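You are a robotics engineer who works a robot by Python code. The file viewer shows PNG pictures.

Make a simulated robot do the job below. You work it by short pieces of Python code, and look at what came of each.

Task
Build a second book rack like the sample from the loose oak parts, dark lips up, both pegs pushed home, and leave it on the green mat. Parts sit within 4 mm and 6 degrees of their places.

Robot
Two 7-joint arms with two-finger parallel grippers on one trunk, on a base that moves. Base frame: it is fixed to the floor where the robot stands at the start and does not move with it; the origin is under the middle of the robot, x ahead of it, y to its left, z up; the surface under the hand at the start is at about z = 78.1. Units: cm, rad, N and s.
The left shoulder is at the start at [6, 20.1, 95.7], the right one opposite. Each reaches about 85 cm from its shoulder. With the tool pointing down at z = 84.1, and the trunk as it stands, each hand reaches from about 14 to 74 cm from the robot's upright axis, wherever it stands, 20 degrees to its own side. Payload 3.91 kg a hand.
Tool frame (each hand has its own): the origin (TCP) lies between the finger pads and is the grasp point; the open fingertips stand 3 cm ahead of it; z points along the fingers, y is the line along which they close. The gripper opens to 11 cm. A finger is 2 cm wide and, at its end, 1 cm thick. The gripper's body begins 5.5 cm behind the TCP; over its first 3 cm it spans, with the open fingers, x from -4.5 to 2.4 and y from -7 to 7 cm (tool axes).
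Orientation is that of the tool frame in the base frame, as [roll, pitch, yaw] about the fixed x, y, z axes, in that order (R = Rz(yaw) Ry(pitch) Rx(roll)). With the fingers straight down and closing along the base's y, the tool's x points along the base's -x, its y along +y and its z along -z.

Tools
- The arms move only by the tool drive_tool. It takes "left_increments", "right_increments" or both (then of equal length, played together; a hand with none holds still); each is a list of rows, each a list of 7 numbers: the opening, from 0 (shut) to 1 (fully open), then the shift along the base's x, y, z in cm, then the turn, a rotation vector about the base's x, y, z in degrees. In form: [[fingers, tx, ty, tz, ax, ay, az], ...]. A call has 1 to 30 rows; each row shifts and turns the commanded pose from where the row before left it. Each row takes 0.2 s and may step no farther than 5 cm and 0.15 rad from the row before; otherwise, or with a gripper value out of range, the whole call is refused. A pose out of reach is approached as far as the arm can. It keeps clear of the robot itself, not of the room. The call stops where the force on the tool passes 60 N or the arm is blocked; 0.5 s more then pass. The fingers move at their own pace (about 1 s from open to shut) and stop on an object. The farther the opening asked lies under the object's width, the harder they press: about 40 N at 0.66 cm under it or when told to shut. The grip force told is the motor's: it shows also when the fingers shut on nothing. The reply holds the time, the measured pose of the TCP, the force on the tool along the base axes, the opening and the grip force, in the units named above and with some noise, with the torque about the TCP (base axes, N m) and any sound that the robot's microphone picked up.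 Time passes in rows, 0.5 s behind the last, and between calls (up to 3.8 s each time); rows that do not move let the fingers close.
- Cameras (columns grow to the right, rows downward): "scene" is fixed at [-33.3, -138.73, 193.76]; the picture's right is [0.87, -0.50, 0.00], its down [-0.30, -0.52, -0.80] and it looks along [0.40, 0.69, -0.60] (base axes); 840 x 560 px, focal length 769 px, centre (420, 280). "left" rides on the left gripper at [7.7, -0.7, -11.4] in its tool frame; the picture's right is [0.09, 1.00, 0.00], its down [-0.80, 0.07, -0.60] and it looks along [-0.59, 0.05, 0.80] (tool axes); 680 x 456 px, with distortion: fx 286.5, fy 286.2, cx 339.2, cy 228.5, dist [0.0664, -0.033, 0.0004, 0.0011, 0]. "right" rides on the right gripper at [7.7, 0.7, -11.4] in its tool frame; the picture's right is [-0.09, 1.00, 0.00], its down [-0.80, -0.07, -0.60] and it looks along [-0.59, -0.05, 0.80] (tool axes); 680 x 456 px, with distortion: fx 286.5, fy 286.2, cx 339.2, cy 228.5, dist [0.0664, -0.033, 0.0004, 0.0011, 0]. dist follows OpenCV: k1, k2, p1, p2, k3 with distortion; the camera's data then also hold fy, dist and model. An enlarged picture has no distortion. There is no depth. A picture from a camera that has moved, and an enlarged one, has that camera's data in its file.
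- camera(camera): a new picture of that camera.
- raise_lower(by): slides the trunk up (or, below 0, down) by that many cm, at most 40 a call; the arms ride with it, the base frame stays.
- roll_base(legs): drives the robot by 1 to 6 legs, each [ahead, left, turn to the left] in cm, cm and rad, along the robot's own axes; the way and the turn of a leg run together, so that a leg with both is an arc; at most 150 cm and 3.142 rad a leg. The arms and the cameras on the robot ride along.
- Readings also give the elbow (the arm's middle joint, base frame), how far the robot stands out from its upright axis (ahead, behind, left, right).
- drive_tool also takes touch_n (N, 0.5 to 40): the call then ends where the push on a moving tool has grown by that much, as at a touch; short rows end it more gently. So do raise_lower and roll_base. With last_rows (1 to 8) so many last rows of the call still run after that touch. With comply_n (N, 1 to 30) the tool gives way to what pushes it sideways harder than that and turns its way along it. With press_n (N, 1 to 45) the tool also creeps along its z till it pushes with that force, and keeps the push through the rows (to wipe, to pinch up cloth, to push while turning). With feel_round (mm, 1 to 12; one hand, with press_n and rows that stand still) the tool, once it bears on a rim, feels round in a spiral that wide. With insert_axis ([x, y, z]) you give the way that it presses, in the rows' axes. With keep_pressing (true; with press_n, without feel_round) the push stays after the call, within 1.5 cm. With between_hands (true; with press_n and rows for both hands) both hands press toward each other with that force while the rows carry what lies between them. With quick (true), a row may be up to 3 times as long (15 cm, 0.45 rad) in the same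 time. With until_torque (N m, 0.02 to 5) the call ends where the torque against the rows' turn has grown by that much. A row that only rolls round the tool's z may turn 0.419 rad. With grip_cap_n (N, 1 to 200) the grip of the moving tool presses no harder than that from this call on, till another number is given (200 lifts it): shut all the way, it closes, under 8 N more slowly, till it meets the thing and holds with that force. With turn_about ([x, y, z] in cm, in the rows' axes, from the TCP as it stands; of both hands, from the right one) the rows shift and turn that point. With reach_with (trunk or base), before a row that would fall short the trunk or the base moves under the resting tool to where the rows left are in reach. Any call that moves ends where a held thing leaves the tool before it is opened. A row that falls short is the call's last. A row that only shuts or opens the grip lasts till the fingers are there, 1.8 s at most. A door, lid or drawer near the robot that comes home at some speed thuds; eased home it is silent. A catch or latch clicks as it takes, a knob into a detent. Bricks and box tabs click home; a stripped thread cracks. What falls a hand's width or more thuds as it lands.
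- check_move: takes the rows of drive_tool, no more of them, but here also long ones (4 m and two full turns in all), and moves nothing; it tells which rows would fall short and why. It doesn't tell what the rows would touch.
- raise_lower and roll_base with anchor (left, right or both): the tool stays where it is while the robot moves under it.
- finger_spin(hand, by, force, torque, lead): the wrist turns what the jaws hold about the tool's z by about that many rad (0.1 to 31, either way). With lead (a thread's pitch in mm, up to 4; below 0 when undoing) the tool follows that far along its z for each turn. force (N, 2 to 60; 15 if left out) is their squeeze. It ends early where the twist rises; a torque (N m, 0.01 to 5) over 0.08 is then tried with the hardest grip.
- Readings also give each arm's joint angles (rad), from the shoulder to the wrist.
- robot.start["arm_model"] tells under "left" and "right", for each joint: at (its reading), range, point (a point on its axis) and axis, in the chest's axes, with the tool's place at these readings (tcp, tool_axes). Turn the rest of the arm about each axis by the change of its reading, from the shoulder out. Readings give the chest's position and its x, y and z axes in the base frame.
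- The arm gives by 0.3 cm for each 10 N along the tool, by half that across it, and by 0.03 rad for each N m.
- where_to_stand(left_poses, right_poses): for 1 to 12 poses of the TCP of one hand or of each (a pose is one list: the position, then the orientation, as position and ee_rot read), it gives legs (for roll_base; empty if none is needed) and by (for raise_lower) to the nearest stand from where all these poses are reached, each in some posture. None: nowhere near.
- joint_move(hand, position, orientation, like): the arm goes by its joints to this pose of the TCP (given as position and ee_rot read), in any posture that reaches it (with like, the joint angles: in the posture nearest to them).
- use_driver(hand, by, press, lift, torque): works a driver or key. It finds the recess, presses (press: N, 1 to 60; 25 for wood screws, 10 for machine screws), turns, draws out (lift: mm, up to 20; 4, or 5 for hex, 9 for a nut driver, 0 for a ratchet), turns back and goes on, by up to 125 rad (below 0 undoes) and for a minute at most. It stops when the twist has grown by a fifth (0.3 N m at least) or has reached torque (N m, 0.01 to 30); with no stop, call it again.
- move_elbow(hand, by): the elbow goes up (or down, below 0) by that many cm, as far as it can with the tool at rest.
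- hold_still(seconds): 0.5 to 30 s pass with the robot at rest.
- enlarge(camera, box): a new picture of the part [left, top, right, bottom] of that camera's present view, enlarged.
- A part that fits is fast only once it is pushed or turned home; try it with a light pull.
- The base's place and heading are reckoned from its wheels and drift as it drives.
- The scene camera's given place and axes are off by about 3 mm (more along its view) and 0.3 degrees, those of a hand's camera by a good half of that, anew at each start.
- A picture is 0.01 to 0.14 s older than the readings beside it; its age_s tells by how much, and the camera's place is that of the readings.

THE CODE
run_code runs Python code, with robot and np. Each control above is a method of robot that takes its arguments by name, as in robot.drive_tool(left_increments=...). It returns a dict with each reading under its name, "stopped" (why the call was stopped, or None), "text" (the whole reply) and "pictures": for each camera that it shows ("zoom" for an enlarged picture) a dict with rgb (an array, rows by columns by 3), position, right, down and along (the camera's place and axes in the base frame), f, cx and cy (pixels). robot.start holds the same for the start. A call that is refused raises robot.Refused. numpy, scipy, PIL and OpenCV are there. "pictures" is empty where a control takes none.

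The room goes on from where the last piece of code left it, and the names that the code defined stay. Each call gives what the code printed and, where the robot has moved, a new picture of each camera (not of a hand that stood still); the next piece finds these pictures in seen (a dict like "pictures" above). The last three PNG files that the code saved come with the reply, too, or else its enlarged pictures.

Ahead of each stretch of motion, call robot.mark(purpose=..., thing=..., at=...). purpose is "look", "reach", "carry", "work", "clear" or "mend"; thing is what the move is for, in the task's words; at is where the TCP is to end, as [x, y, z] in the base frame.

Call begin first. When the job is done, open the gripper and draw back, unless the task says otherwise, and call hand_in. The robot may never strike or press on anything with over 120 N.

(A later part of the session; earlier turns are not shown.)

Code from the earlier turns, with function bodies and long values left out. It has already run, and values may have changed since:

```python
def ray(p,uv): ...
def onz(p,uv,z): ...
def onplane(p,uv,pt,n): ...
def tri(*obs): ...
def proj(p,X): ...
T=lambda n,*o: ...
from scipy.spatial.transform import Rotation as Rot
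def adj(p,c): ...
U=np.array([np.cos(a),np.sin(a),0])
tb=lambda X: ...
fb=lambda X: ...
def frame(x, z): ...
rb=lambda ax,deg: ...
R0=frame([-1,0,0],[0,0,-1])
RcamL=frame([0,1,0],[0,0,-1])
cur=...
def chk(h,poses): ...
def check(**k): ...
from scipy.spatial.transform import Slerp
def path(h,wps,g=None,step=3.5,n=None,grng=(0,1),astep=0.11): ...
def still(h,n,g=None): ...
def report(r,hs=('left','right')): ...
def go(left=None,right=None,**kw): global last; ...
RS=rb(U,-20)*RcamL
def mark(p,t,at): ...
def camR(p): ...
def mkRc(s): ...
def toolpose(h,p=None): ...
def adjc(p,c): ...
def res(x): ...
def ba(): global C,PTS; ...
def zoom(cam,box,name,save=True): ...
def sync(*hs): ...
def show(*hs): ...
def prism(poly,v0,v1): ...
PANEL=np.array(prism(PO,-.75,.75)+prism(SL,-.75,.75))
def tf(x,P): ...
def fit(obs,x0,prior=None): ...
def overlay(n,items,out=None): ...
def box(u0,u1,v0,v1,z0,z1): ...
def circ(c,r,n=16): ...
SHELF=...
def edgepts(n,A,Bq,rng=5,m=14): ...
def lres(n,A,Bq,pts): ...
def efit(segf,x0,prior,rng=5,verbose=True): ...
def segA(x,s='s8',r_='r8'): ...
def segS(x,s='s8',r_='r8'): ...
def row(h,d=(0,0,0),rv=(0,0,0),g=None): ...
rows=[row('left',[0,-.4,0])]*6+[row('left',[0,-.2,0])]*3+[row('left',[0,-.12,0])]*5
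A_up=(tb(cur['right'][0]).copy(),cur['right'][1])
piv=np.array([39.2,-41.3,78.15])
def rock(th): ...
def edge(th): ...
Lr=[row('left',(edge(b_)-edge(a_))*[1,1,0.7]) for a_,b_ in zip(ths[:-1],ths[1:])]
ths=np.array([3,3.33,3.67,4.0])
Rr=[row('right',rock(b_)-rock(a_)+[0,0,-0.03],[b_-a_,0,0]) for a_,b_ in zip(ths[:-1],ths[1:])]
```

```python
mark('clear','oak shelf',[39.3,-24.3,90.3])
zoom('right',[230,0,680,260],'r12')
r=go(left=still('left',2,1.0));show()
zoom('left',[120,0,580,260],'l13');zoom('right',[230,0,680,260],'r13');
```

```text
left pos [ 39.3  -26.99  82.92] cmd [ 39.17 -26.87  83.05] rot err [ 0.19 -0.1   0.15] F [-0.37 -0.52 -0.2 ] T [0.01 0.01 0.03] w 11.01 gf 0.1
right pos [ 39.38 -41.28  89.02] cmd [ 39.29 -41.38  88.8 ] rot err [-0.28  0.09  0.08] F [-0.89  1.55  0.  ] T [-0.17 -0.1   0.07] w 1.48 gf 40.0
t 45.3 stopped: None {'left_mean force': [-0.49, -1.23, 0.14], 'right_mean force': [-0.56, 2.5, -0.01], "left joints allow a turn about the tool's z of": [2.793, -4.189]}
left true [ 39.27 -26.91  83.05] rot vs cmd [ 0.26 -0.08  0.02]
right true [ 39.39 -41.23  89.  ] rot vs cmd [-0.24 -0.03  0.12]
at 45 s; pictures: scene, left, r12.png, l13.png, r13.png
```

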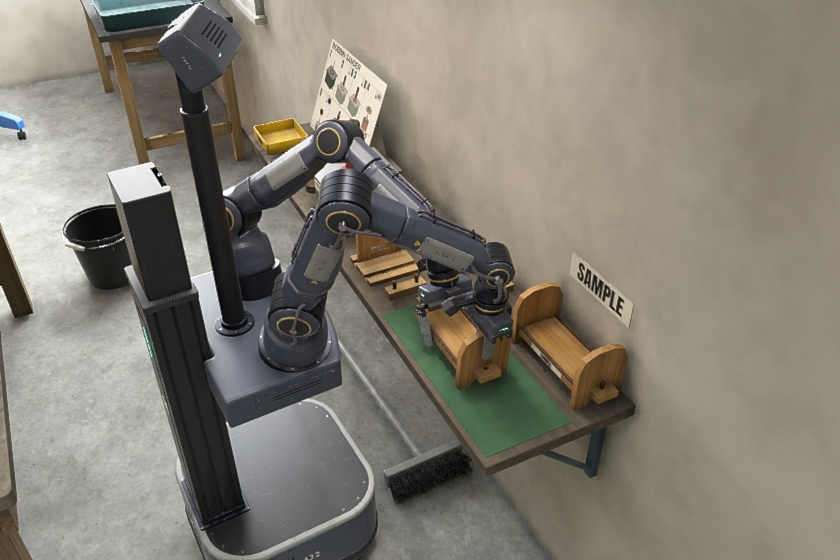

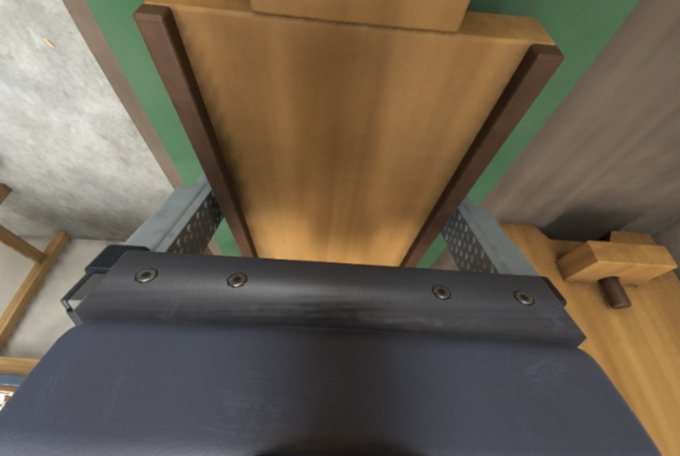

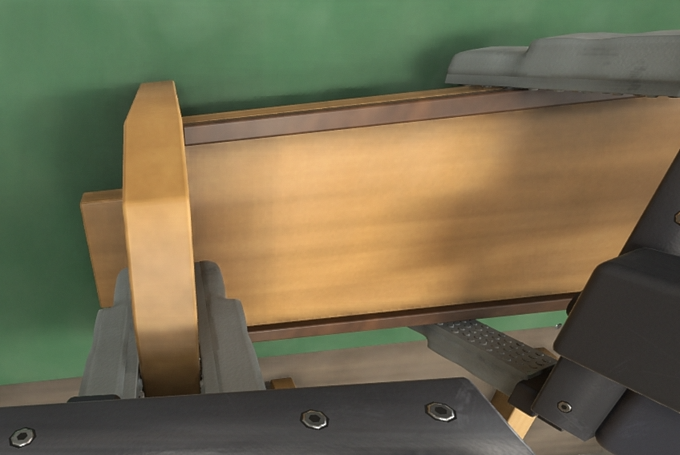

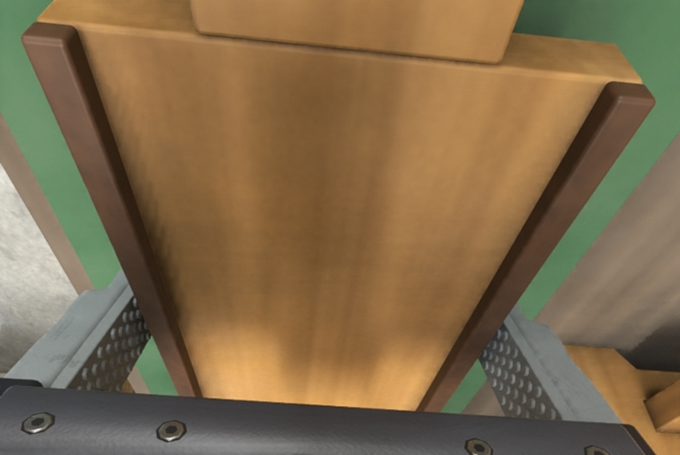

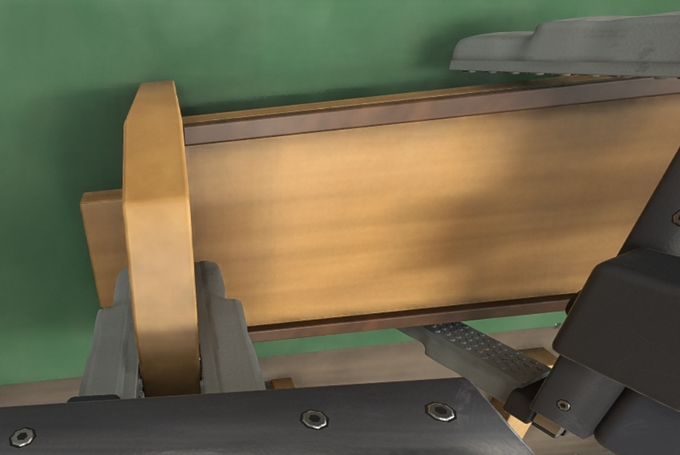

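```python
sync('left')
mark('reach','second oak end panel',[37.97,9.62,89.2])
RM=Slerp([0,1],Rot.concatenate([RS,R0]))
rows=path('left',[([39.27,-25.9,86],RS),([39.27,-24.3,90],RS)],step=1.8,n=6)
go(left=rows)
rows=path('left',[([38.8,-15,97.5],RM(0.3)),([38.2,2,100],RM(0.8)),([37.97,9.62,97.3],R0)],g=0.42,step=3.0,grng=(0.2,0.9))
go(left=rows);show()
zoom('left',[230,0,450,260],'l14');zoom('right',[230,0,680,260],'r14');zoom('scene',[395,280,530,405],'s14');
```

```text
left pos [ 39.24 -24.55  89.94] cmd [ 39.27 -24.3   90.  ] rot err [0.12 0.14 0.1 ] F [0.26 0.72 0.6 ] T [ 0.02 -0.01  0.01] w 11.01 gf 0.0
right pos [ 39.38 -41.27  89.01] cmd [ 39.29 -41.38  88.8 ] rot err [-0.51 -0.02  0.13] F [-0.25  0.79  0.4 ] T [-0.2  -0.16  0.06] w 1.48 gf 39.8
t 46.9 stopped: None {"left joints allow a turn about the tool's z of": [2.793, -4.189]}
left pos [37.85  9.63 97.21] cmd [37.97  9.62 97.3 ] rot err [ 0.15 -0.34 -0.19] F [-0.43  0.48  0.4 ] T [ 0.   -0.04  0.02] w 4.7 gf 0.1
right pos [ 39.39 -41.26  89.01] cmd [ 39.29 -41.38  88.8 ] rot err [-0.51  0.04 -0.1 ] F [-0.28 -0.32 -0.8 ] T [-0.3  -0.13  0.05] w 1.48 gf 39.9
t 50.8 stopped: None {"left joints allow a turn about the tool's z of": [3.84, -3.665]}
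left true [37.82  9.64 97.21] rot vs cmd [ 0.15 -0.2  -0.22]
right true [ 39.29 -41.23  89.08] rot vs cmd [-0.47  0.07  0.01]
at 51 s; pictures: scene, left, l14.png, r14.png, s14.png
```

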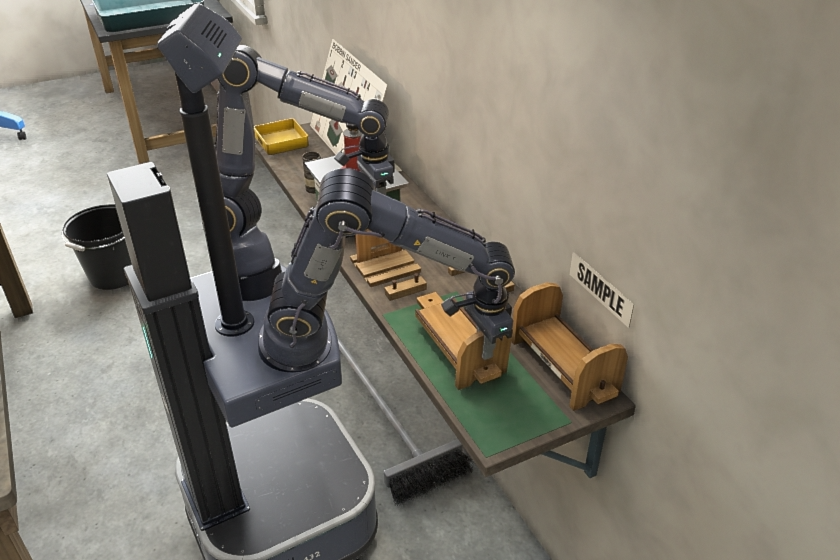

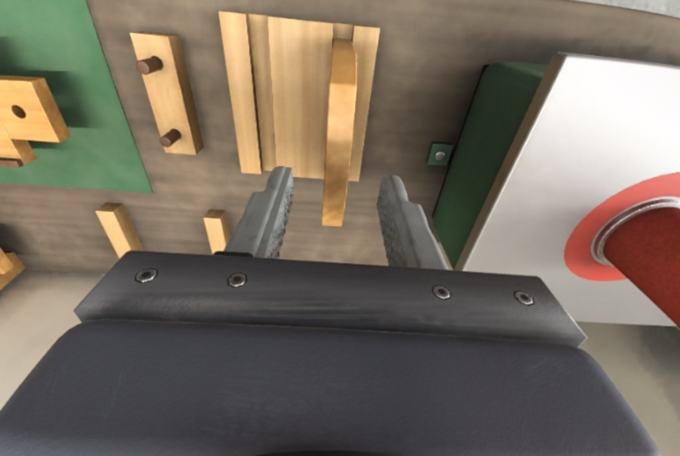

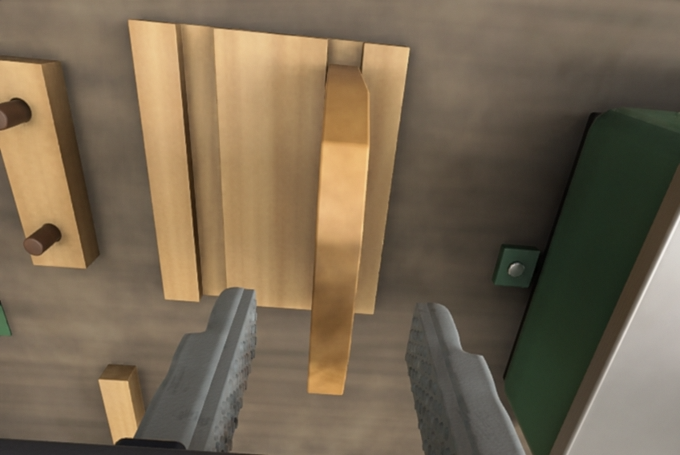

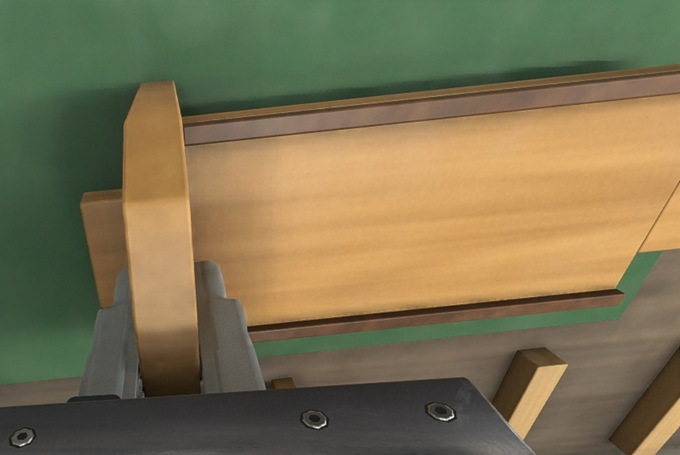

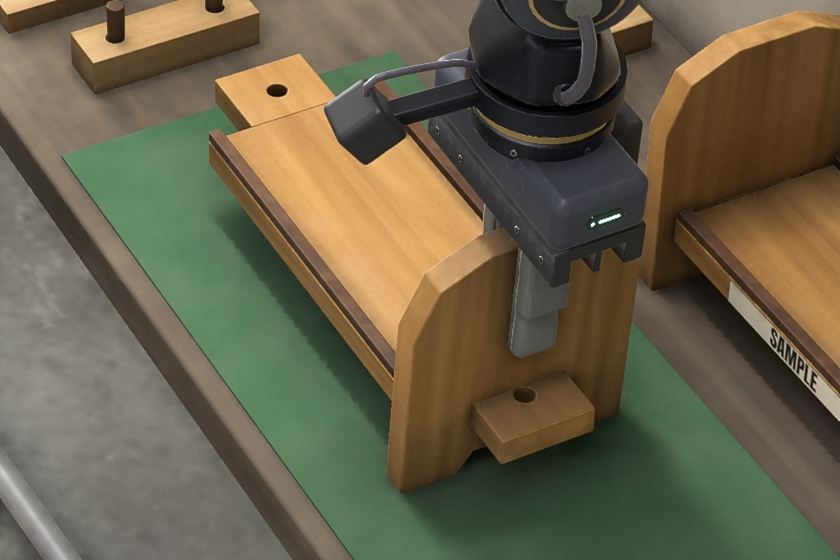

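```python
zoom('left',[0,50,130,180],'l14t',save=True)
b=np.array([tb(onz('l14',uv,91.1)) for uv in[(322,142),(369,146),(308,392),(344,395)]]);print(b,b.mean(0))
vB=b.mean(0)[1]
sync('left')
go(left=path('left',[([37.97,vB,89.2],R0)],g=0.26,step=2.2,grng=(0.3,1))+still('left',1,0.0)+still('left',2,0.0));show('left')
gB=toolpose('left')
zoom('left',[270,30,410,150],'l15a')
mark('carry','second oak end panel',[39.2,-13.3,89.2])
go(left=[row('left',[0,0,d]) for d in(.15,.25,.3,.4,.5,.5)],touch_n=10);show('left')
zoom('left',[270,30,410,150],'l15b');
```

```text
[[33.2   8.92 91.1 ]
 [33.19 10.38 91.1 ]
 [42.79  8.93 91.1 ]
 [42.82 10.45 91.1 ]] [38.    9.67 91.1 ]
left pos [38.11  9.64 89.4 ] cmd [37.97  9.67 89.2 ] rot err [-0.03 -0.11 -0.01] F [-0.09 -0.11  0.3 ] T [-0.01  0.02  0.01] w 1.47 gf 40.4
right pos [ 39.39 -41.27  89.01] cmd [ 39.29 -41.38  88.8 ] rot err [-0.51  0.04 -0.1 ] F [-0.02  0.4  -0.3 ] T [-0.3  -0.16  0.  ] w 1.48 gf 39.9
t 53.7 stopped: None {'left_mean force': [0.14, -0.21, 0.12], 'right_mean force': [-0.14, 0.51, -0.31], "left joints allow a turn about the tool's z of": [4.363, -3.665]}
left true [38.    9.64 89.4 ] rot vs cmd [0.03 0.08 0.04]
left pos [38.11  9.46 91.42] cmd [37.97  9.67 91.3 ] rot err [-0.03 -0.11 -0.01] F [-0.05 -0.8  -1.6 ] T [ 0.01  0.01 -0.01] w 1.47 gf 39.9
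right pos [ 39.32 -41.47  88.97] cmd [ 39.29 -41.38  88.8 ] rot err [-0.28  0.04 -0.1 ] F [-1.06  0.94  0.3 ] T [-0.28 -0.15  0.  ] w 1.48 gf 39.9
t 55.4 stopped: None {"left joints allow a turn about the tool's z of": [3.84, -3.665]}
left true [37.96  9.62 91.29] rot vs cmd [ 0.06  0.07 -0.05]
at 55 s; pictures: scene, left, l14t.png, l15a.png, l15b.png
```

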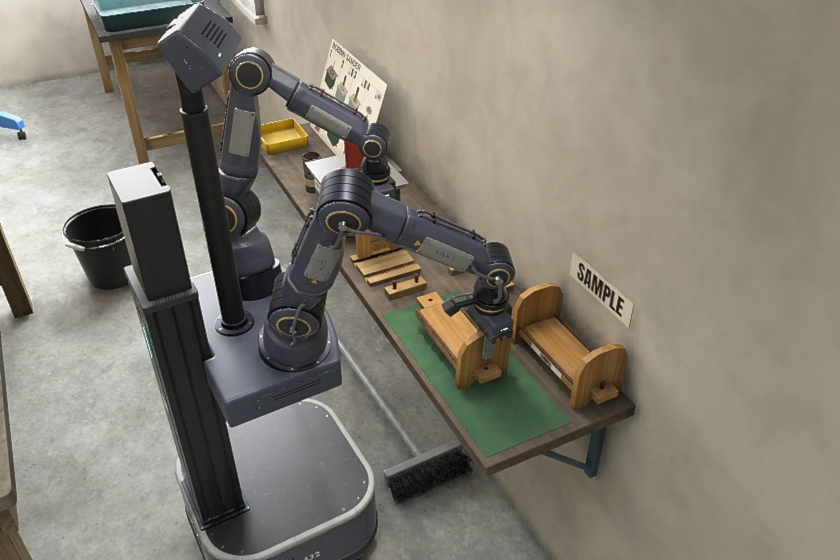

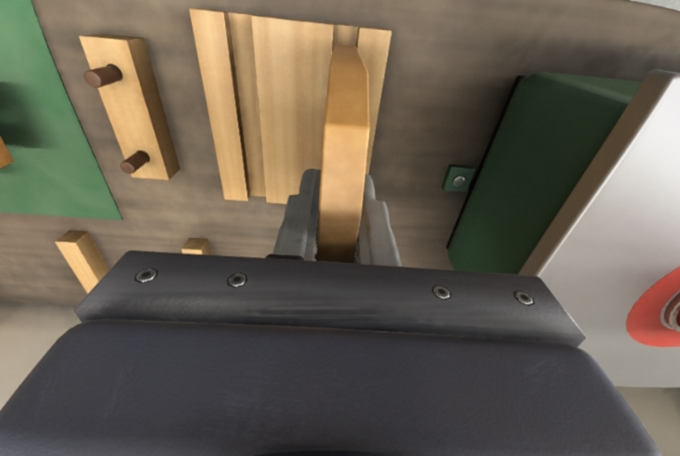

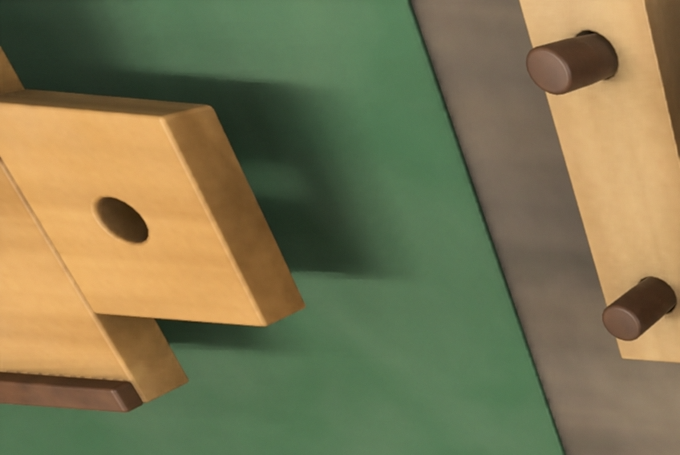

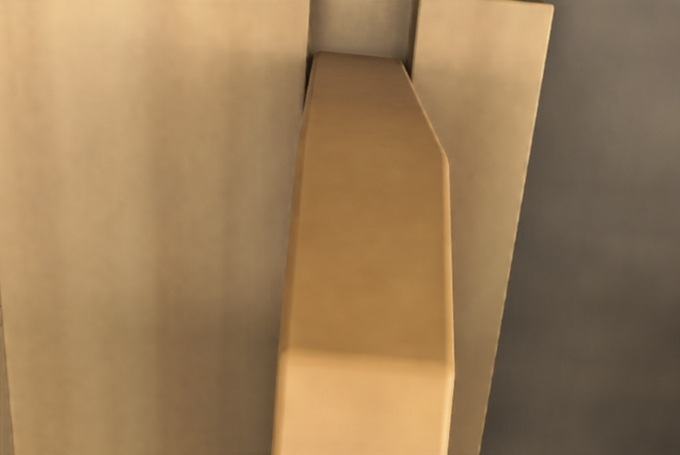

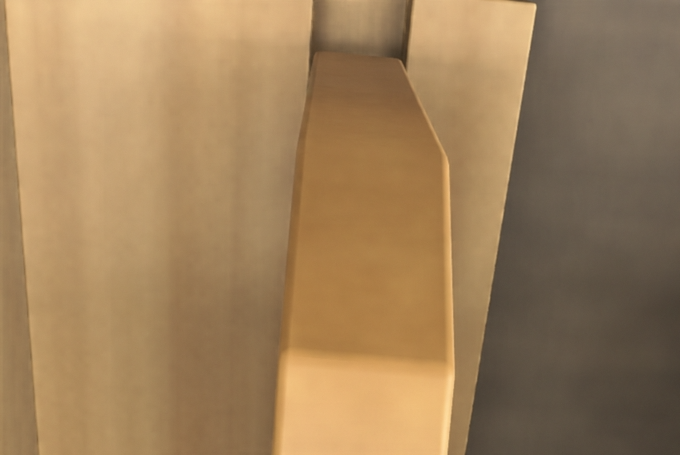

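```python
obsS=[('l14t',[0,12.57,.75],(122,219.5)),('l14t',[-2.5,14.75,.75],(163,118)),('l14t',[-2.5,14.75,-.75],(212,105)),('l14t',[2.5,14.75,.75],(266,327)),('l14t',[2.5,14.75,-.75],(305,306)),('l14t',[2.5,10.53,.75],(95,313)),('l14t',[5,10.53,-.75],(189,381)),
('s14',[0,12.57,.75],(277,90.5)),('s14',[-2.5,14.75,.75],(215,81)),('s14',[2.5,14.75,.75],(299,54)),('s14',[0,-12.57,.75],(524,394.5)),('s14',[-2.5,-14.75,-.75],(503,464)),('s14',[2.5,-14.75,.75],(595,408)),('s14',[2.5,-14.75,-.75],(593,431)),('s14',[-5,10.53,-.75],(210,164))]
xS=fit(obsS,[39.2,-29.5,82,0,0,0])
print('tip',tb(tf(xS,[[0,14.75,0],[0,11.3,0],[0,-11.3,0]])))
for uv in[(549,70),(621,322)]: print(tb(onz('l14t',uv,82.3)))
```

```text
pose [ 39.08 -29.63  82.08] [ 0.24 -0.47 -0.07] rms 1.3334214874711776
tip [[ 39.1  -14.88  82.15]
 [ 39.1  -18.33  82.13]
 [ 39.07 -40.93  82.04]]
[35.   -5.96 82.3 ]
[40.96 -5.94 82.3 ]
at 55 s; pictures: none, as the robot has not moved
```

```python
rows=path('left',[([38.0,8.0,94.5],R0),([38.3,1,97],R0),([38.8,-8,97],R0),([39.1,-12.2,94],R0),([39.1,-13.35,89.6],R0)],step=1.8)
go(left=rows+still('left',2));show()
zoom('scene',[395,265,485,345],'s16');zoom('left',[170,30,390,200],'l16');
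```

```text
left pos [ 39.23 -13.47  89.77] cmd [ 39.1  -13.35  89.6 ] rot err [ 0.09 -0.11 -0.01] F [-0.02  0.3  -1.6 ] T [-0.    0.01 -0.01] w 1.47 gf 39.7
right pos [ 39.33 -41.49  88.97] cmd [ 39.29 -41.38  88.8 ] rot err [-0.28  0.04 -0.1 ] F [-1.31  0.12 -0.2 ] T [-0.27 -0.17  0.02] w 1.48 gf 40.6
t 59.9 stopped: None {'left_mean force': [0.35, 0.11, -1.62], 'right_mean force': [-0.43, 0.66, 0.29], "left joints allow a turn about the tool's z of": [4.363, -2.793]}
left true [ 39.12 -13.39  89.75] rot vs cmd [-0.05  0.02  0.02]
right true [ 39.28 -41.25  89.06] rot vs cmd [-0.27  0.07  0.22]
at 60 s; pictures: scene, left, s16.png, l16.png
```

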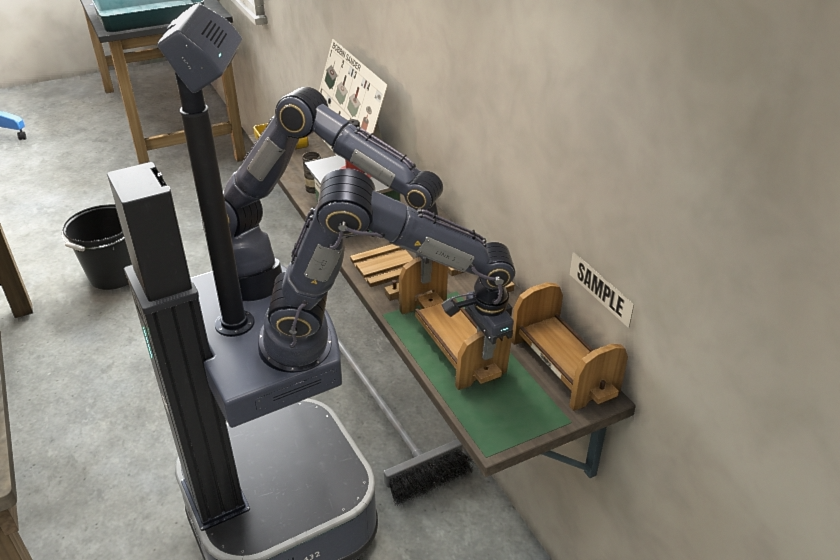

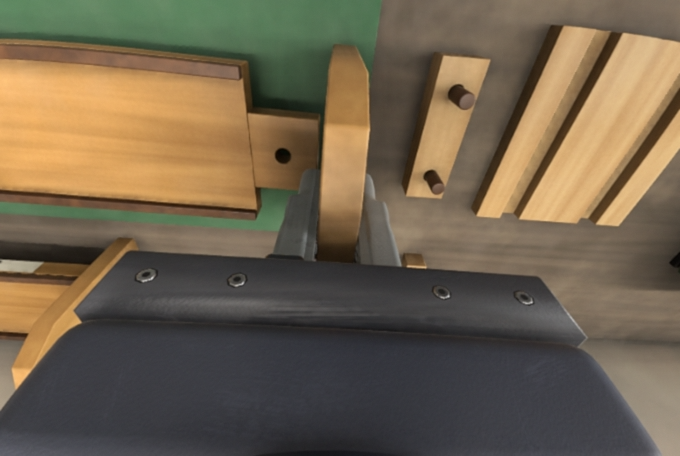

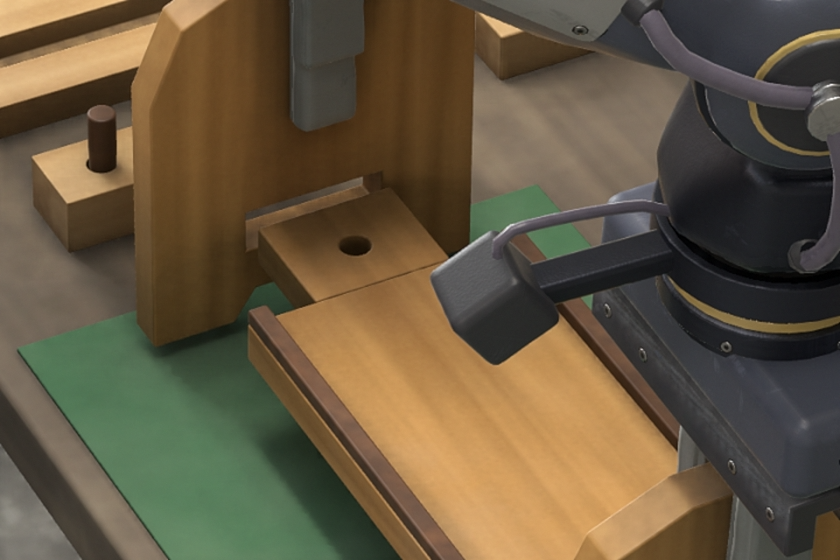

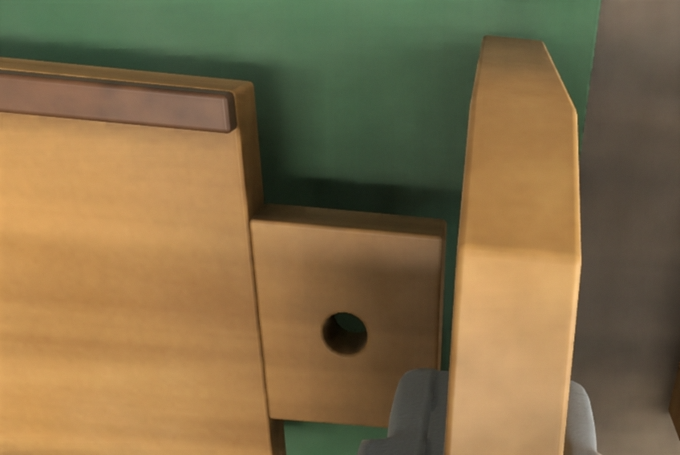

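```python
obsB=[('s16',[-6,-.75,0],(156,347)),('s16',[-6,.75,0],(136,323)),('s16',[-3,-.75,0],(236,321)),('s16',[-6,.75,10],(131,80)),('s16',[-6,-.75,10],(150,104)),
('s16',[-2.56,-.75,4.55],(245,215)),('s16',[2.56,-.75,4.55],(383,170)),('s16',[-2.56,-.75,2.95],(246,253)),
('l16',[-6,-.75,0],(483,36)),('l16',[-6,.75,0],(544,41)),('l16',[-6,-.75,10],(471,101)),('l16',[-6,.75,10],(577,111)),('l16',[-4.8,-.75,12.8],(457,245)),('l16',[-4.8,.75,12.8],(581,257))]
xB=fit(obsB,[39.1,-13.4,78.7,0,0,0])
obsS=[('s16',[0,12.57,.75],(354,245.5)),('s16',[-2.5,14.75,.75],(258,229)),('s16',[2.5,14.75,.75],(388,187)),('s16',[-2.5,10.53,.75],(314,303)),('s16',[-5,10.53,-.75],(248,359)),
('l16',[0,12.57,.75],(344.5,333.5)),('l16',[-2.5,14.75,.75],(443,239)),('l16',[-2.5,14.75,-.75],(448,221)),('l16',[-2.5,10.53,.75],(250,220)),('l16',[-2.5,10.53,-.75],(263,203)),('l16',[2.5,10.53,.75],(270,419)),('l16',[-5,10.53,-.75],(252,81))]
xS=fit(obsS,[39.08,-29.63,82.08,0.003,0,0],prior=[1,1,1,.003,.005,.003])
print('tenon tip',tb(tf(xS,[0,14.75,0])),'slot',tb(tf(xB,[0,-.75,3.75])))
def segB(x,s='s16',r_='l16'):
    w,t,sw,z0,z1=x[6:11]
    return [(s,[-w,t,0],[-w,t,3]),(s,[w,-t,1],[w,-t,8]),(s,[-w,-t,0],[-3,-t,0]),(s,[-w,-t,0],[-w,t,0]),(s,[-w,-t,0],[-w,-t,10]),
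    (s,[-sw,-t,z1],[sw,-t,z1]),(s,[-sw,-t,z0],[-sw,-t,z1]),
    (r_,[-w,-t,0],[-w,t,0]),(r_,[-w,-t,0],[-w,-t,10]),(r_,[-w,t,0],[-w,t,10]),(r_,[-w,-t,10],[-4.8,-t,12.8]),(r_,[-w,t,10],[-4.8,t,12.8])]
xb=efit(segB,np.r_[xB,5.97,.73,2.56,2.85,4.51],[1,1,1,.005,.003,.005,.01,.02,.02,.02,.02])
def segS2(x,s='s16',r_='l16'):
    tw,th,L,TL,lh=x[6:11]
    return [(s,[-5,L,-.75],[-5,0,-.75]),(s,[-5,L,-.75],[-5,L,.75]),(s,[-tw,TL,th],[tw,TL,th]),(s,[tw,TL,th],[tw,L,th]),(s,[-tw,TL,th],[-tw,L,th]),(s,[-tw,L,th],[1.5,L,th]),
    (r_,[-5,L,-.75],[-5,5,-.75]),(r_,[-tw,TL,-th],[-tw,L,-th]),(r_,[tw,13.3,th],[tw,11,th]),(r_,[-tw,TL,-th],[.5,TL,-th]),(r_,[-5,L,-.75],[-2.7,L,-.75])]
xs=efit(segS2,np.r_[xS,2.46,.73,10.53,14.7,1.3],[1,1,1,.004,.004,.004,.03,.02,.02,.1,.1])
print('tenon tip',tb(tf(xs[:6],[0,xs[9],0])),'slot',tb(tf(xb[:6],[0,-.75,(xb[9]+xb[10])/2])))
for n in('s16','l16'): overlay(n,[(xB,PANEL,(255,0,0)),(xS,SHELF,(0,0,255))])
```

```text
pose [ 39.06 -13.47  78.73] [-0.18  0.03 -0.56] rms 1.661284812970817
pose [ 39.16 -29.53  82.18] [ 0.11 -0.02  0.09] rms 1.9170564842960538
tenon tip [[ 39.14 -14.78  82.21]] slot [[ 39.05 -14.21  82.48]]
pose [ 39.   -13.47  78.78] [-0.19  0.03 -0.37] [5.96 0.74 2.55 2.85 4.52] 
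 res [ 0.86 -0.33  0.22 -0.09 -0.83 -0.18  0.26 -0.23 -0.41  0.45  0.43 -0.47]
pose [ 39.13 -29.58  82.19] [ 0.11 -0.11  0.04] [ 2.48  0.72 10.53 14.84  1.3 ] 
 res [ 0.04  0.    0.06  0.7   0.51 -0.26  0.1  -0.3  -0.73  0.31  0.11]
tenon tip [[ 39.12 -14.74  82.22]] slot [[ 38.99 -14.21  82.46]]
at 60 s; pictures: s16_o.png, l16_o.png
```

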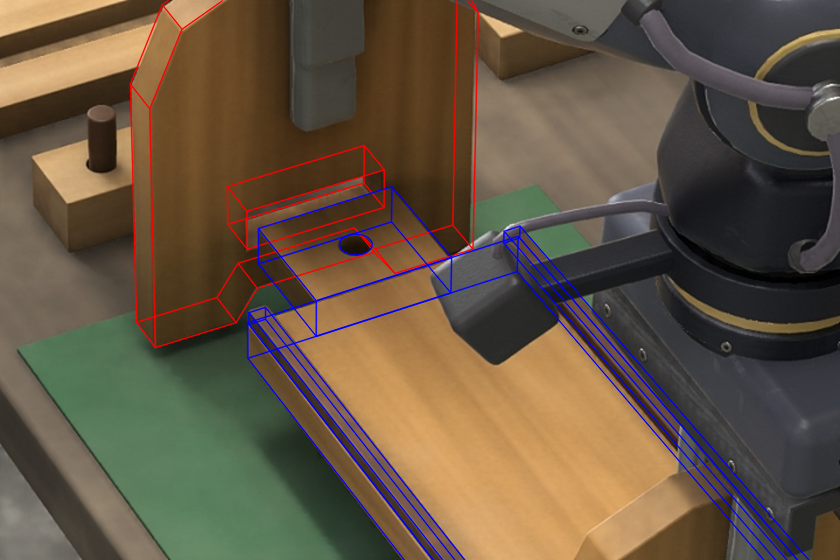

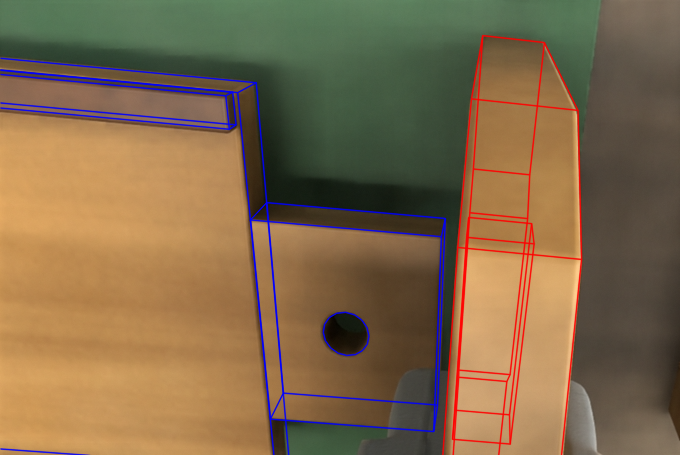

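```python
mark('work','second oak end panel onto the shelf',[39.2,-18.3,89.5])
rows=[row('left',[.05,-.05,-.17],[0,0,.15]),row('left',[.03,-.1,-.1],[0,0,.15]),row('left',[0,-.15,0])]+[row('left',[0,-.17,0])]*7
r=go(left=rows,touch_n=3.5);show()
zoom('scene',[395,265,485,345],'s17');zoom('left',[170,30,390,200],'l17');
```

```text
left pos [ 39.18 -15.04  89.5 ] cmd [ 39.18 -14.84  89.33] rot err [ 0.15 -0.23  0.2 ] F [-0.15  0.79 -2.3 ] T [0.03 0.   0.01] w 1.47 gf 40.3
right pos [ 39.33 -41.49  88.96] cmd [ 39.29 -41.38  88.8 ] rot err [-0.34  0.04  0.08] F [-0.26  0.99 -1.1 ] T [-0.36 -0.17  0.01] w 1.48 gf 40.4
t 62.4 stopped: None {"left joints allow a turn about the tool's z of": [4.363, -2.793]}
left true [ 39.08 -14.93  89.51] rot vs cmd [0.13 0.03 0.13]
right true [ 39.29 -41.25  89.06] rot vs cmd [-0.37  0.07  0.24]
at 62 s; pictures: scene, left, s17.png, l17.png
```

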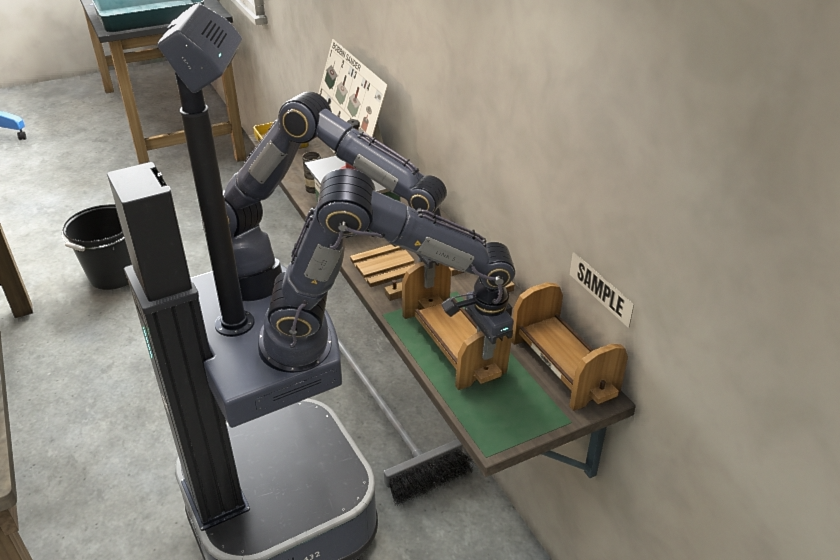

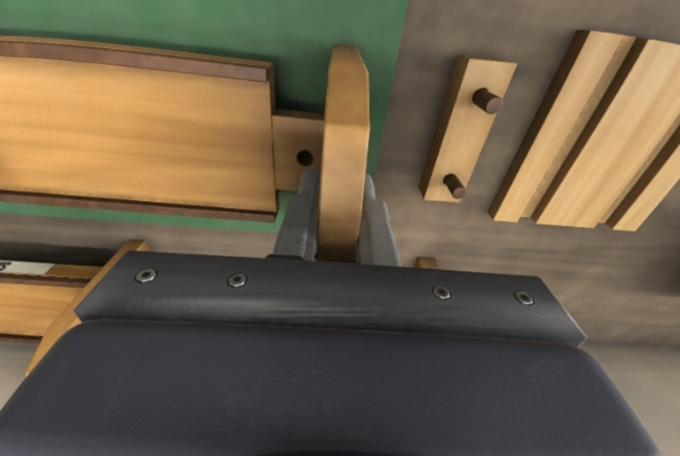

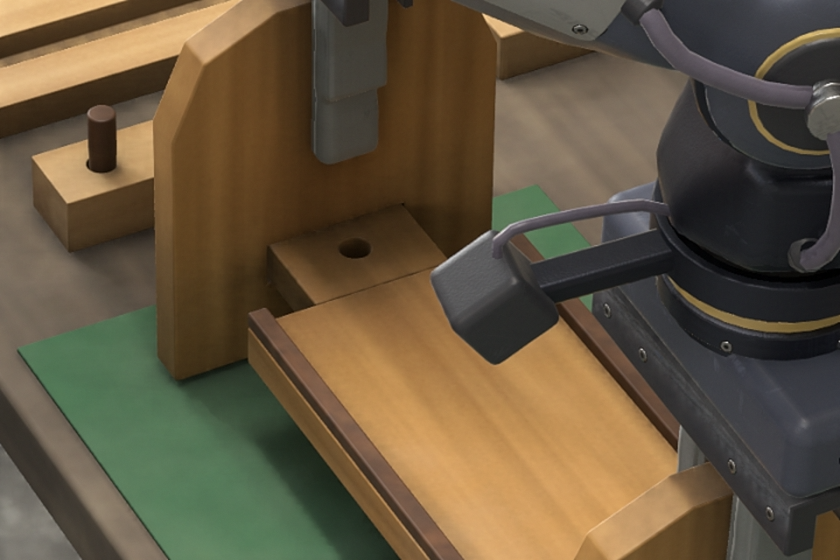

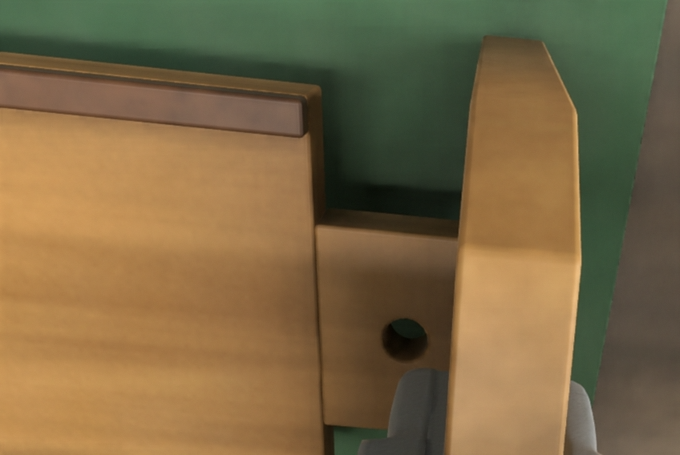

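```python
ths=np.linspace(4,0,9)
Rr=[row('right',rock(b_)-rock(a_)+[0,0,0.01],[b_-a_,0,0]) for a_,b_ in zip(ths[:-1],ths[1:])]
Lr=[row('left',[0,-.35,-.02])]*8
r=go(Lr+[row('left',[0,-.17,-.02])]*4+still('left',3),Rr,touch_n=14);show()
print(tb(np.degrees((toolpose('right')[1]*R0.inv()).as_rotvec())),tb(np.degrees((toolpose('left')[1]*R0.inv()).as_rotvec())))
zoom('scene',[395,275,530,400],'s18');zoom('left',[230,30,450,200],'l18');zoom('right',[230,30,450,200],'r18');
```

```text
left pos [ 39.26 -18.25  89.19] cmd [ 39.18 -18.32  89.09] rot err [ 0.84  0.   -0.14] F [ 1.02  6.37 -0.7 ] T [ 0.35 -0.03 -0.21] w 1.47 gf 40.2
right pos [ 39.39 -40.81  89.16] cmd [ 39.29 -40.63  88.86] rot err [-0.36  0.03 -0.04] F [ 1.32 -5.43 -2.9 ] T [-0.23 -0.06  0.04] w 1.48 gf 39.7
t 65.6 stopped: None {'left_mean force': [0.25, 5.75, -0.87], 'right_mean force': [0.72, -4.93, -3.04], "left joints allow a turn about the tool's z of": [4.363, -2.618], "right joints allow a turn about the tool's z of": [3.316, -2.793]}
left true [ 39.33 -18.3   89.27] rot vs cmd [ 0.83  0.03 -0.21]
right true [ 39.32 -40.68  89.06] rot vs cmd [-0.25 -0.01  0.07]
[-0.27 -0.03  0.22] [0.83 0.03 0.09]
at 66 s; pictures: scene, right, left, s18.png, l18.png, r18.png
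```

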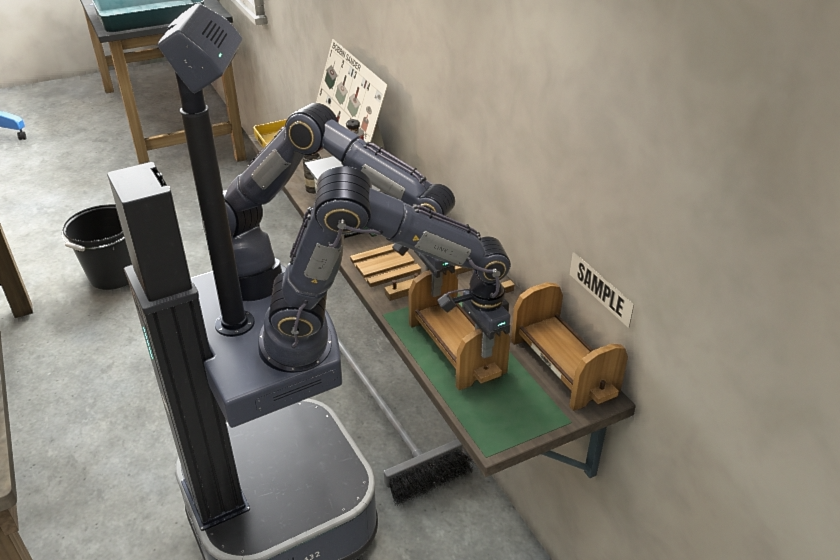

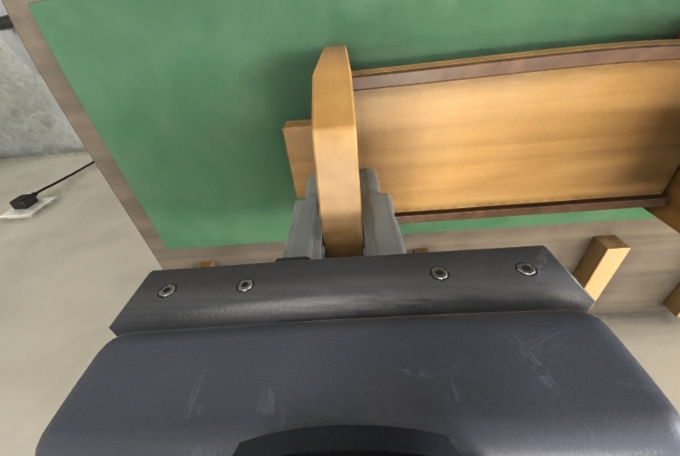

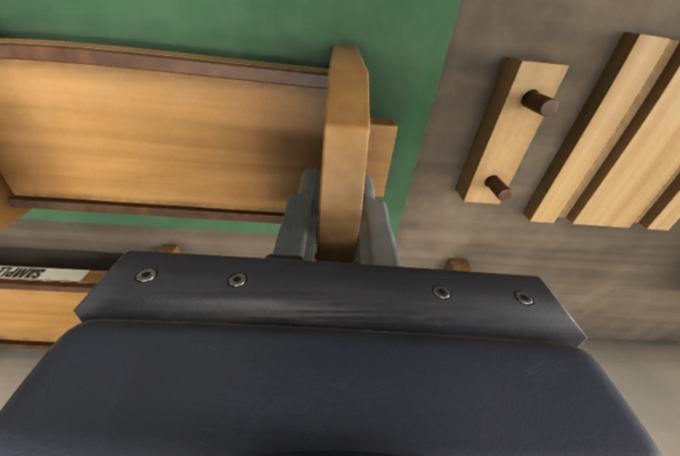

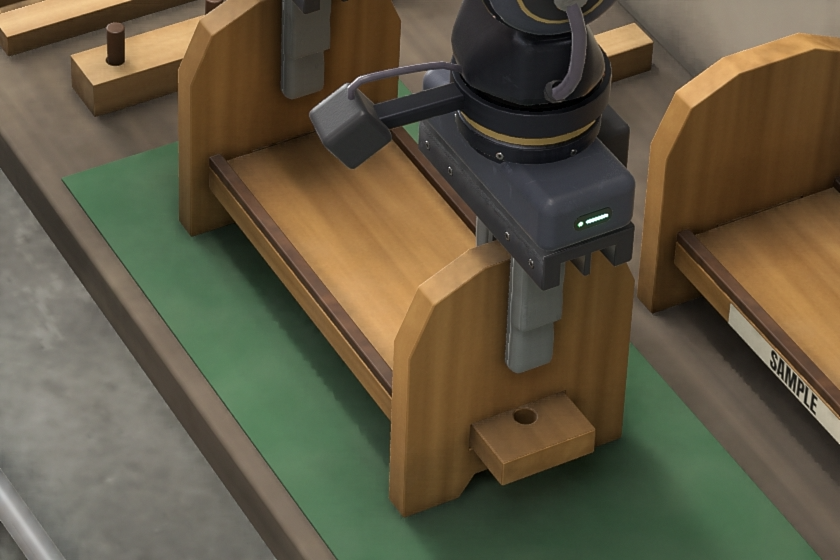

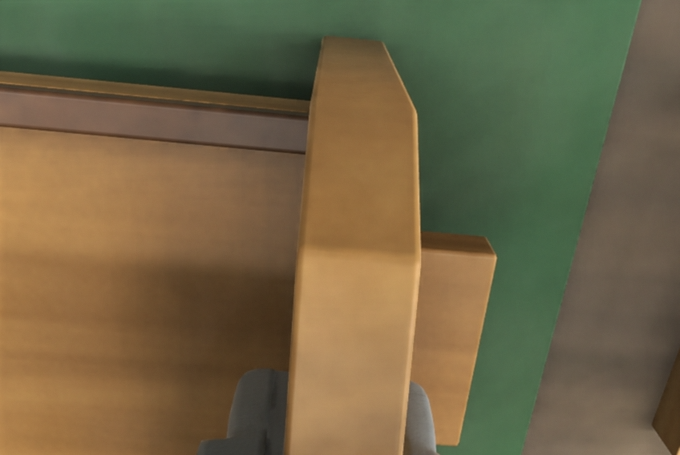

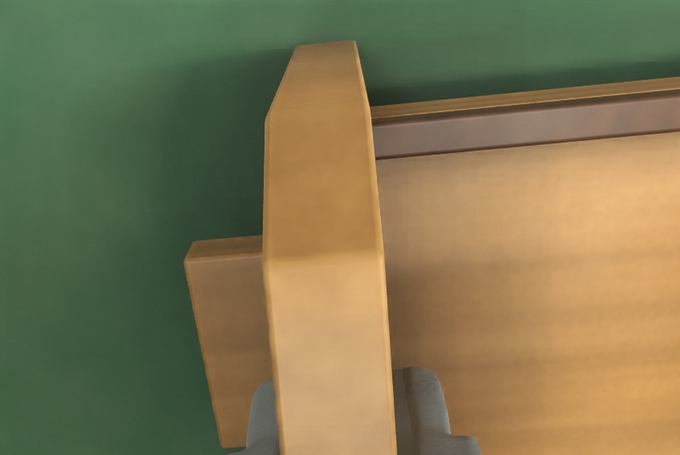

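```python
mark('carry','book rack',[39.3,-18.2,89.1])
Lr=[row('left',[0.03,.03,-.06],[-.2,0,-.08])]*3+[row('left',[0,.04,0],[.2,0,0])]*2
Rr=[row('right',[0,0,-.09],[.08,0,0])]*3+[row('right',[0,0,-.02],[-.05,0,0])]*2
r=go(Lr+still('left',3),Rr);show()
print(tb(np.degrees((toolpose('right')[1]*R0.inv()).as_rotvec())),tb(np.degrees((toolpose('left')[1]*R0.inv()).as_rotvec())))
zoom('left',[485,65,595,140],'l19a');zoom('left',[445,150,555,225],'l19b');zoom('scene',[380,268,425,298],'s19');
```

```text
left pos [ 39.29 -18.26  89.25] cmd [ 39.27 -18.15  88.91] rot err [ 0.11 -0.23  0.21] F [-0.36  2.68  2.9 ] T [ 0.22  0.03 -0.02] w 1.47 gf 40.1
right pos [ 39.39 -40.84  89.14] cmd [ 39.29 -40.63  88.55] rot err [-0.27  0.03  0.07] F [ 0.55 -2.47  6.6 ] T [-0.12  0.04  0.02] w 1.48 gf 39.9
t 67.3 stopped: None {'left_mean force': [-0.52, 2.77, 3.55], 'right_mean force': [-0.22, -1.78, 6.75], "left joints allow a turn about the tool's z of": [4.363, -2.618], "right joints allow a turn about the tool's z of": [3.316, -2.793]}
left true [ 39.32 -18.17  89.25] rot vs cmd [ 0.22 -0.03  0.1 ]
right true [ 39.22 -40.82  88.86] rot vs cmd [-0.23  0.09  0.05]
[-0.11  0.07  0.19] [ 0.02 -0.03  0.16]
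at 67 s; pictures: scene, l19a.png, l19b.png, s19.png
```

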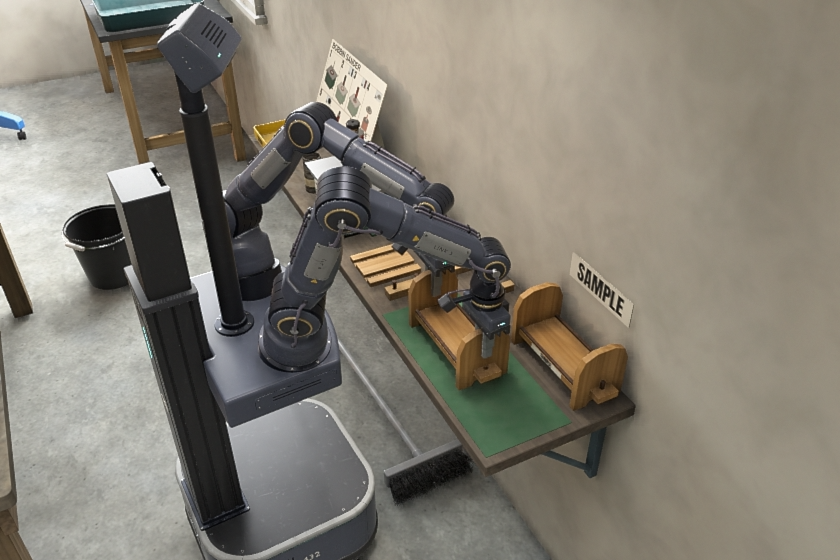

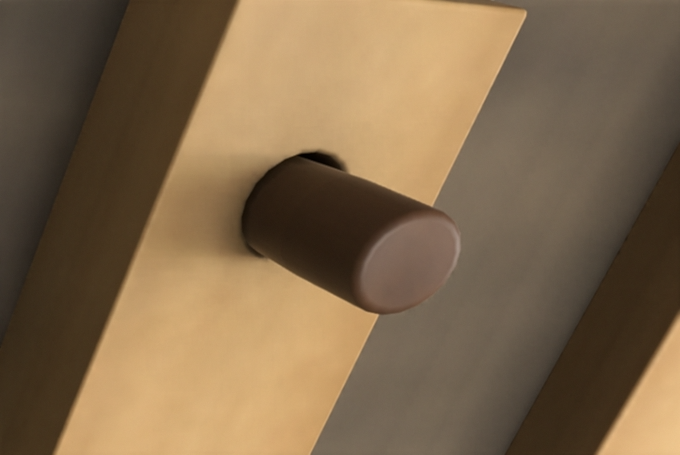

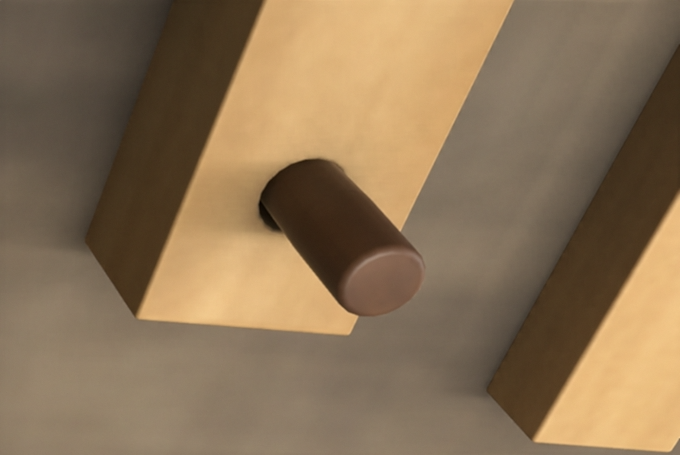

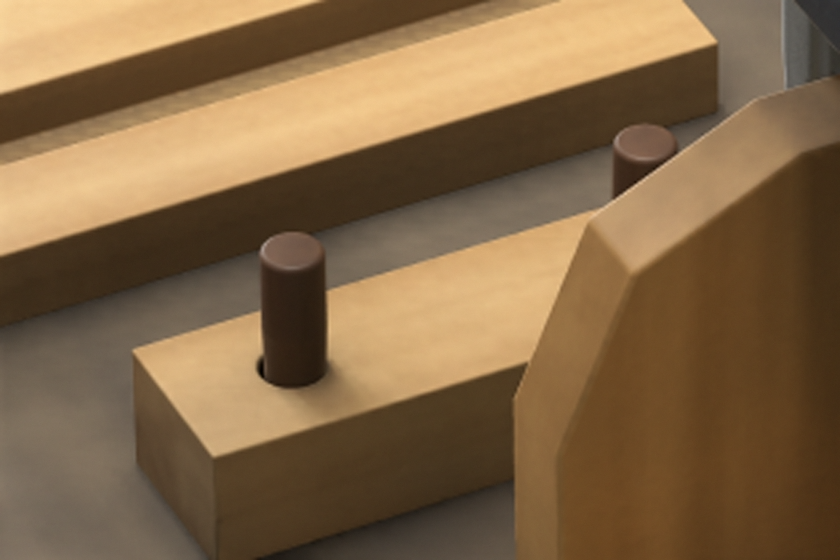

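```python
x,e=tri(('l19b',(382,281)),('s19',(645,143)),('l14t',(621,322)));print('far',tb(x),e);pegF=tb(x)
x,e=tri(('l19a',(409,261)),('s19',(293,251)),('l14t',(549,70)));print('near',tb(x),e);pegN=tb(x)
print('holes',tb(onz('l19b',(302,196),80.17)),tb(onz('l19a',(294,205),80.17)))
RP=rb(U,-12)*RcamL
mark('clear','second oak end panel',[39.3,-18.2,97])
go(left=[row('left',[0.02,.02,.12],[.15,0,0]),row('left',[0,0,.1])]+still('left',1,0.28)+still('left',1,0.28));show()
sync('left')
go(left=path('left',[([39.32,-18.17,97],None)],step=2.0))
mark('reach','first peg',pegF+[0,1.16,1.72])
RM=Slerp([0,1],Rot.concatenate([R0,RP]))
go(left=path('left',[([40,-10,97],RM(0.5)),(pegF+[0,1.16,5.0],RP)],step=2.5));show()
zoom('left',[270,110,420,230],'l20');zoom('left',[170,100,520,280],'l20b');
```

```text
far [40.98 -5.88 82.4 ] [0.12 0.07 0.05]
near [35.04 -5.9  82.37] [0.1  0.07 0.05]
holes [41.14 -5.79 80.17] [35.1  -5.8  80.17]
left pos [ 39.44 -18.35  89.26] cmd [ 39.29 -18.13  89.13] rot err [ 0.08 -0.17  0.21] F [-0.01  0.2  -0.5 ] T [0.01 0.02 0.  ] w 3.07 gf 0.1
right pos [ 39.39 -40.84  89.14] cmd [ 39.29 -40.63  88.55] rot err [-0.27  0.03  0.07] F [-1.13 -1.27  6.9 ] T [-0.13  0.05 -0.01] w 1.48 gf 40.4
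t 68.6 stopped: None {'left_mean force': [0.22, -0.18, -0.11], 'right_mean force': [-0.38, -1.82, 6.95], "left joints allow a turn about the tool's z of": [4.363, -2.618]}
left true [ 39.44 -18.38  89.32] rot vs cmd [0.03 0.15 0.07]
right true [ 39.22 -40.83  88.86] rot vs cmd [-0.18  0.09  0.01]
left pos [ 39.18 -18.12  97.  ] cmd [ 39.32 -18.17  97.  ] rot err [-0.07 -0.33  0.15] F [-0.63  0.56 -0.1 ] T [0.01 0.03 0.01] w 3.07 gf 0.1
right pos [ 39.39 -40.83  89.14] cmd [ 39.29 -40.63  88.55] rot err [-0.27  0.03  0.07] F [-0.22 -1.42  7.  ] T [-0.06  0.08 -0.01] w 1.48 gf 40.0
t 70.3 stopped: None {"left joints allow a turn about the tool's z of": [4.363, -2.443]}
left pos [40.83 -4.75 87.29] cmd [40.98 -4.72 87.4 ] rot err [-0.03 -0.03  0.21] F [-0.48  1.27 -0.6 ] T [0.03 0.01 0.  ] w 3.07 gf 0.0
right pos [ 39.39 -40.82  89.14] cmd [ 39.29 -40.63  88.55] rot err [-0.27  0.03  0.07] F [-0.59 -1.94  6.7 ] T [-0.06  0.03  0.01] w 1.48 gf 40.0
t 74.3 stopped: None {"left joints allow a turn about the tool's z of": [2.793, -4.887]}
left true [40.84 -4.54 87.32] rot vs cmd [-0.02  0.05  0.04]
right true [ 39.23 -40.81  88.86] rot vs cmd [-0.18  0.09  0.01]
at 74 s; pictures: scene, left, l20.png, l20b.png
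```

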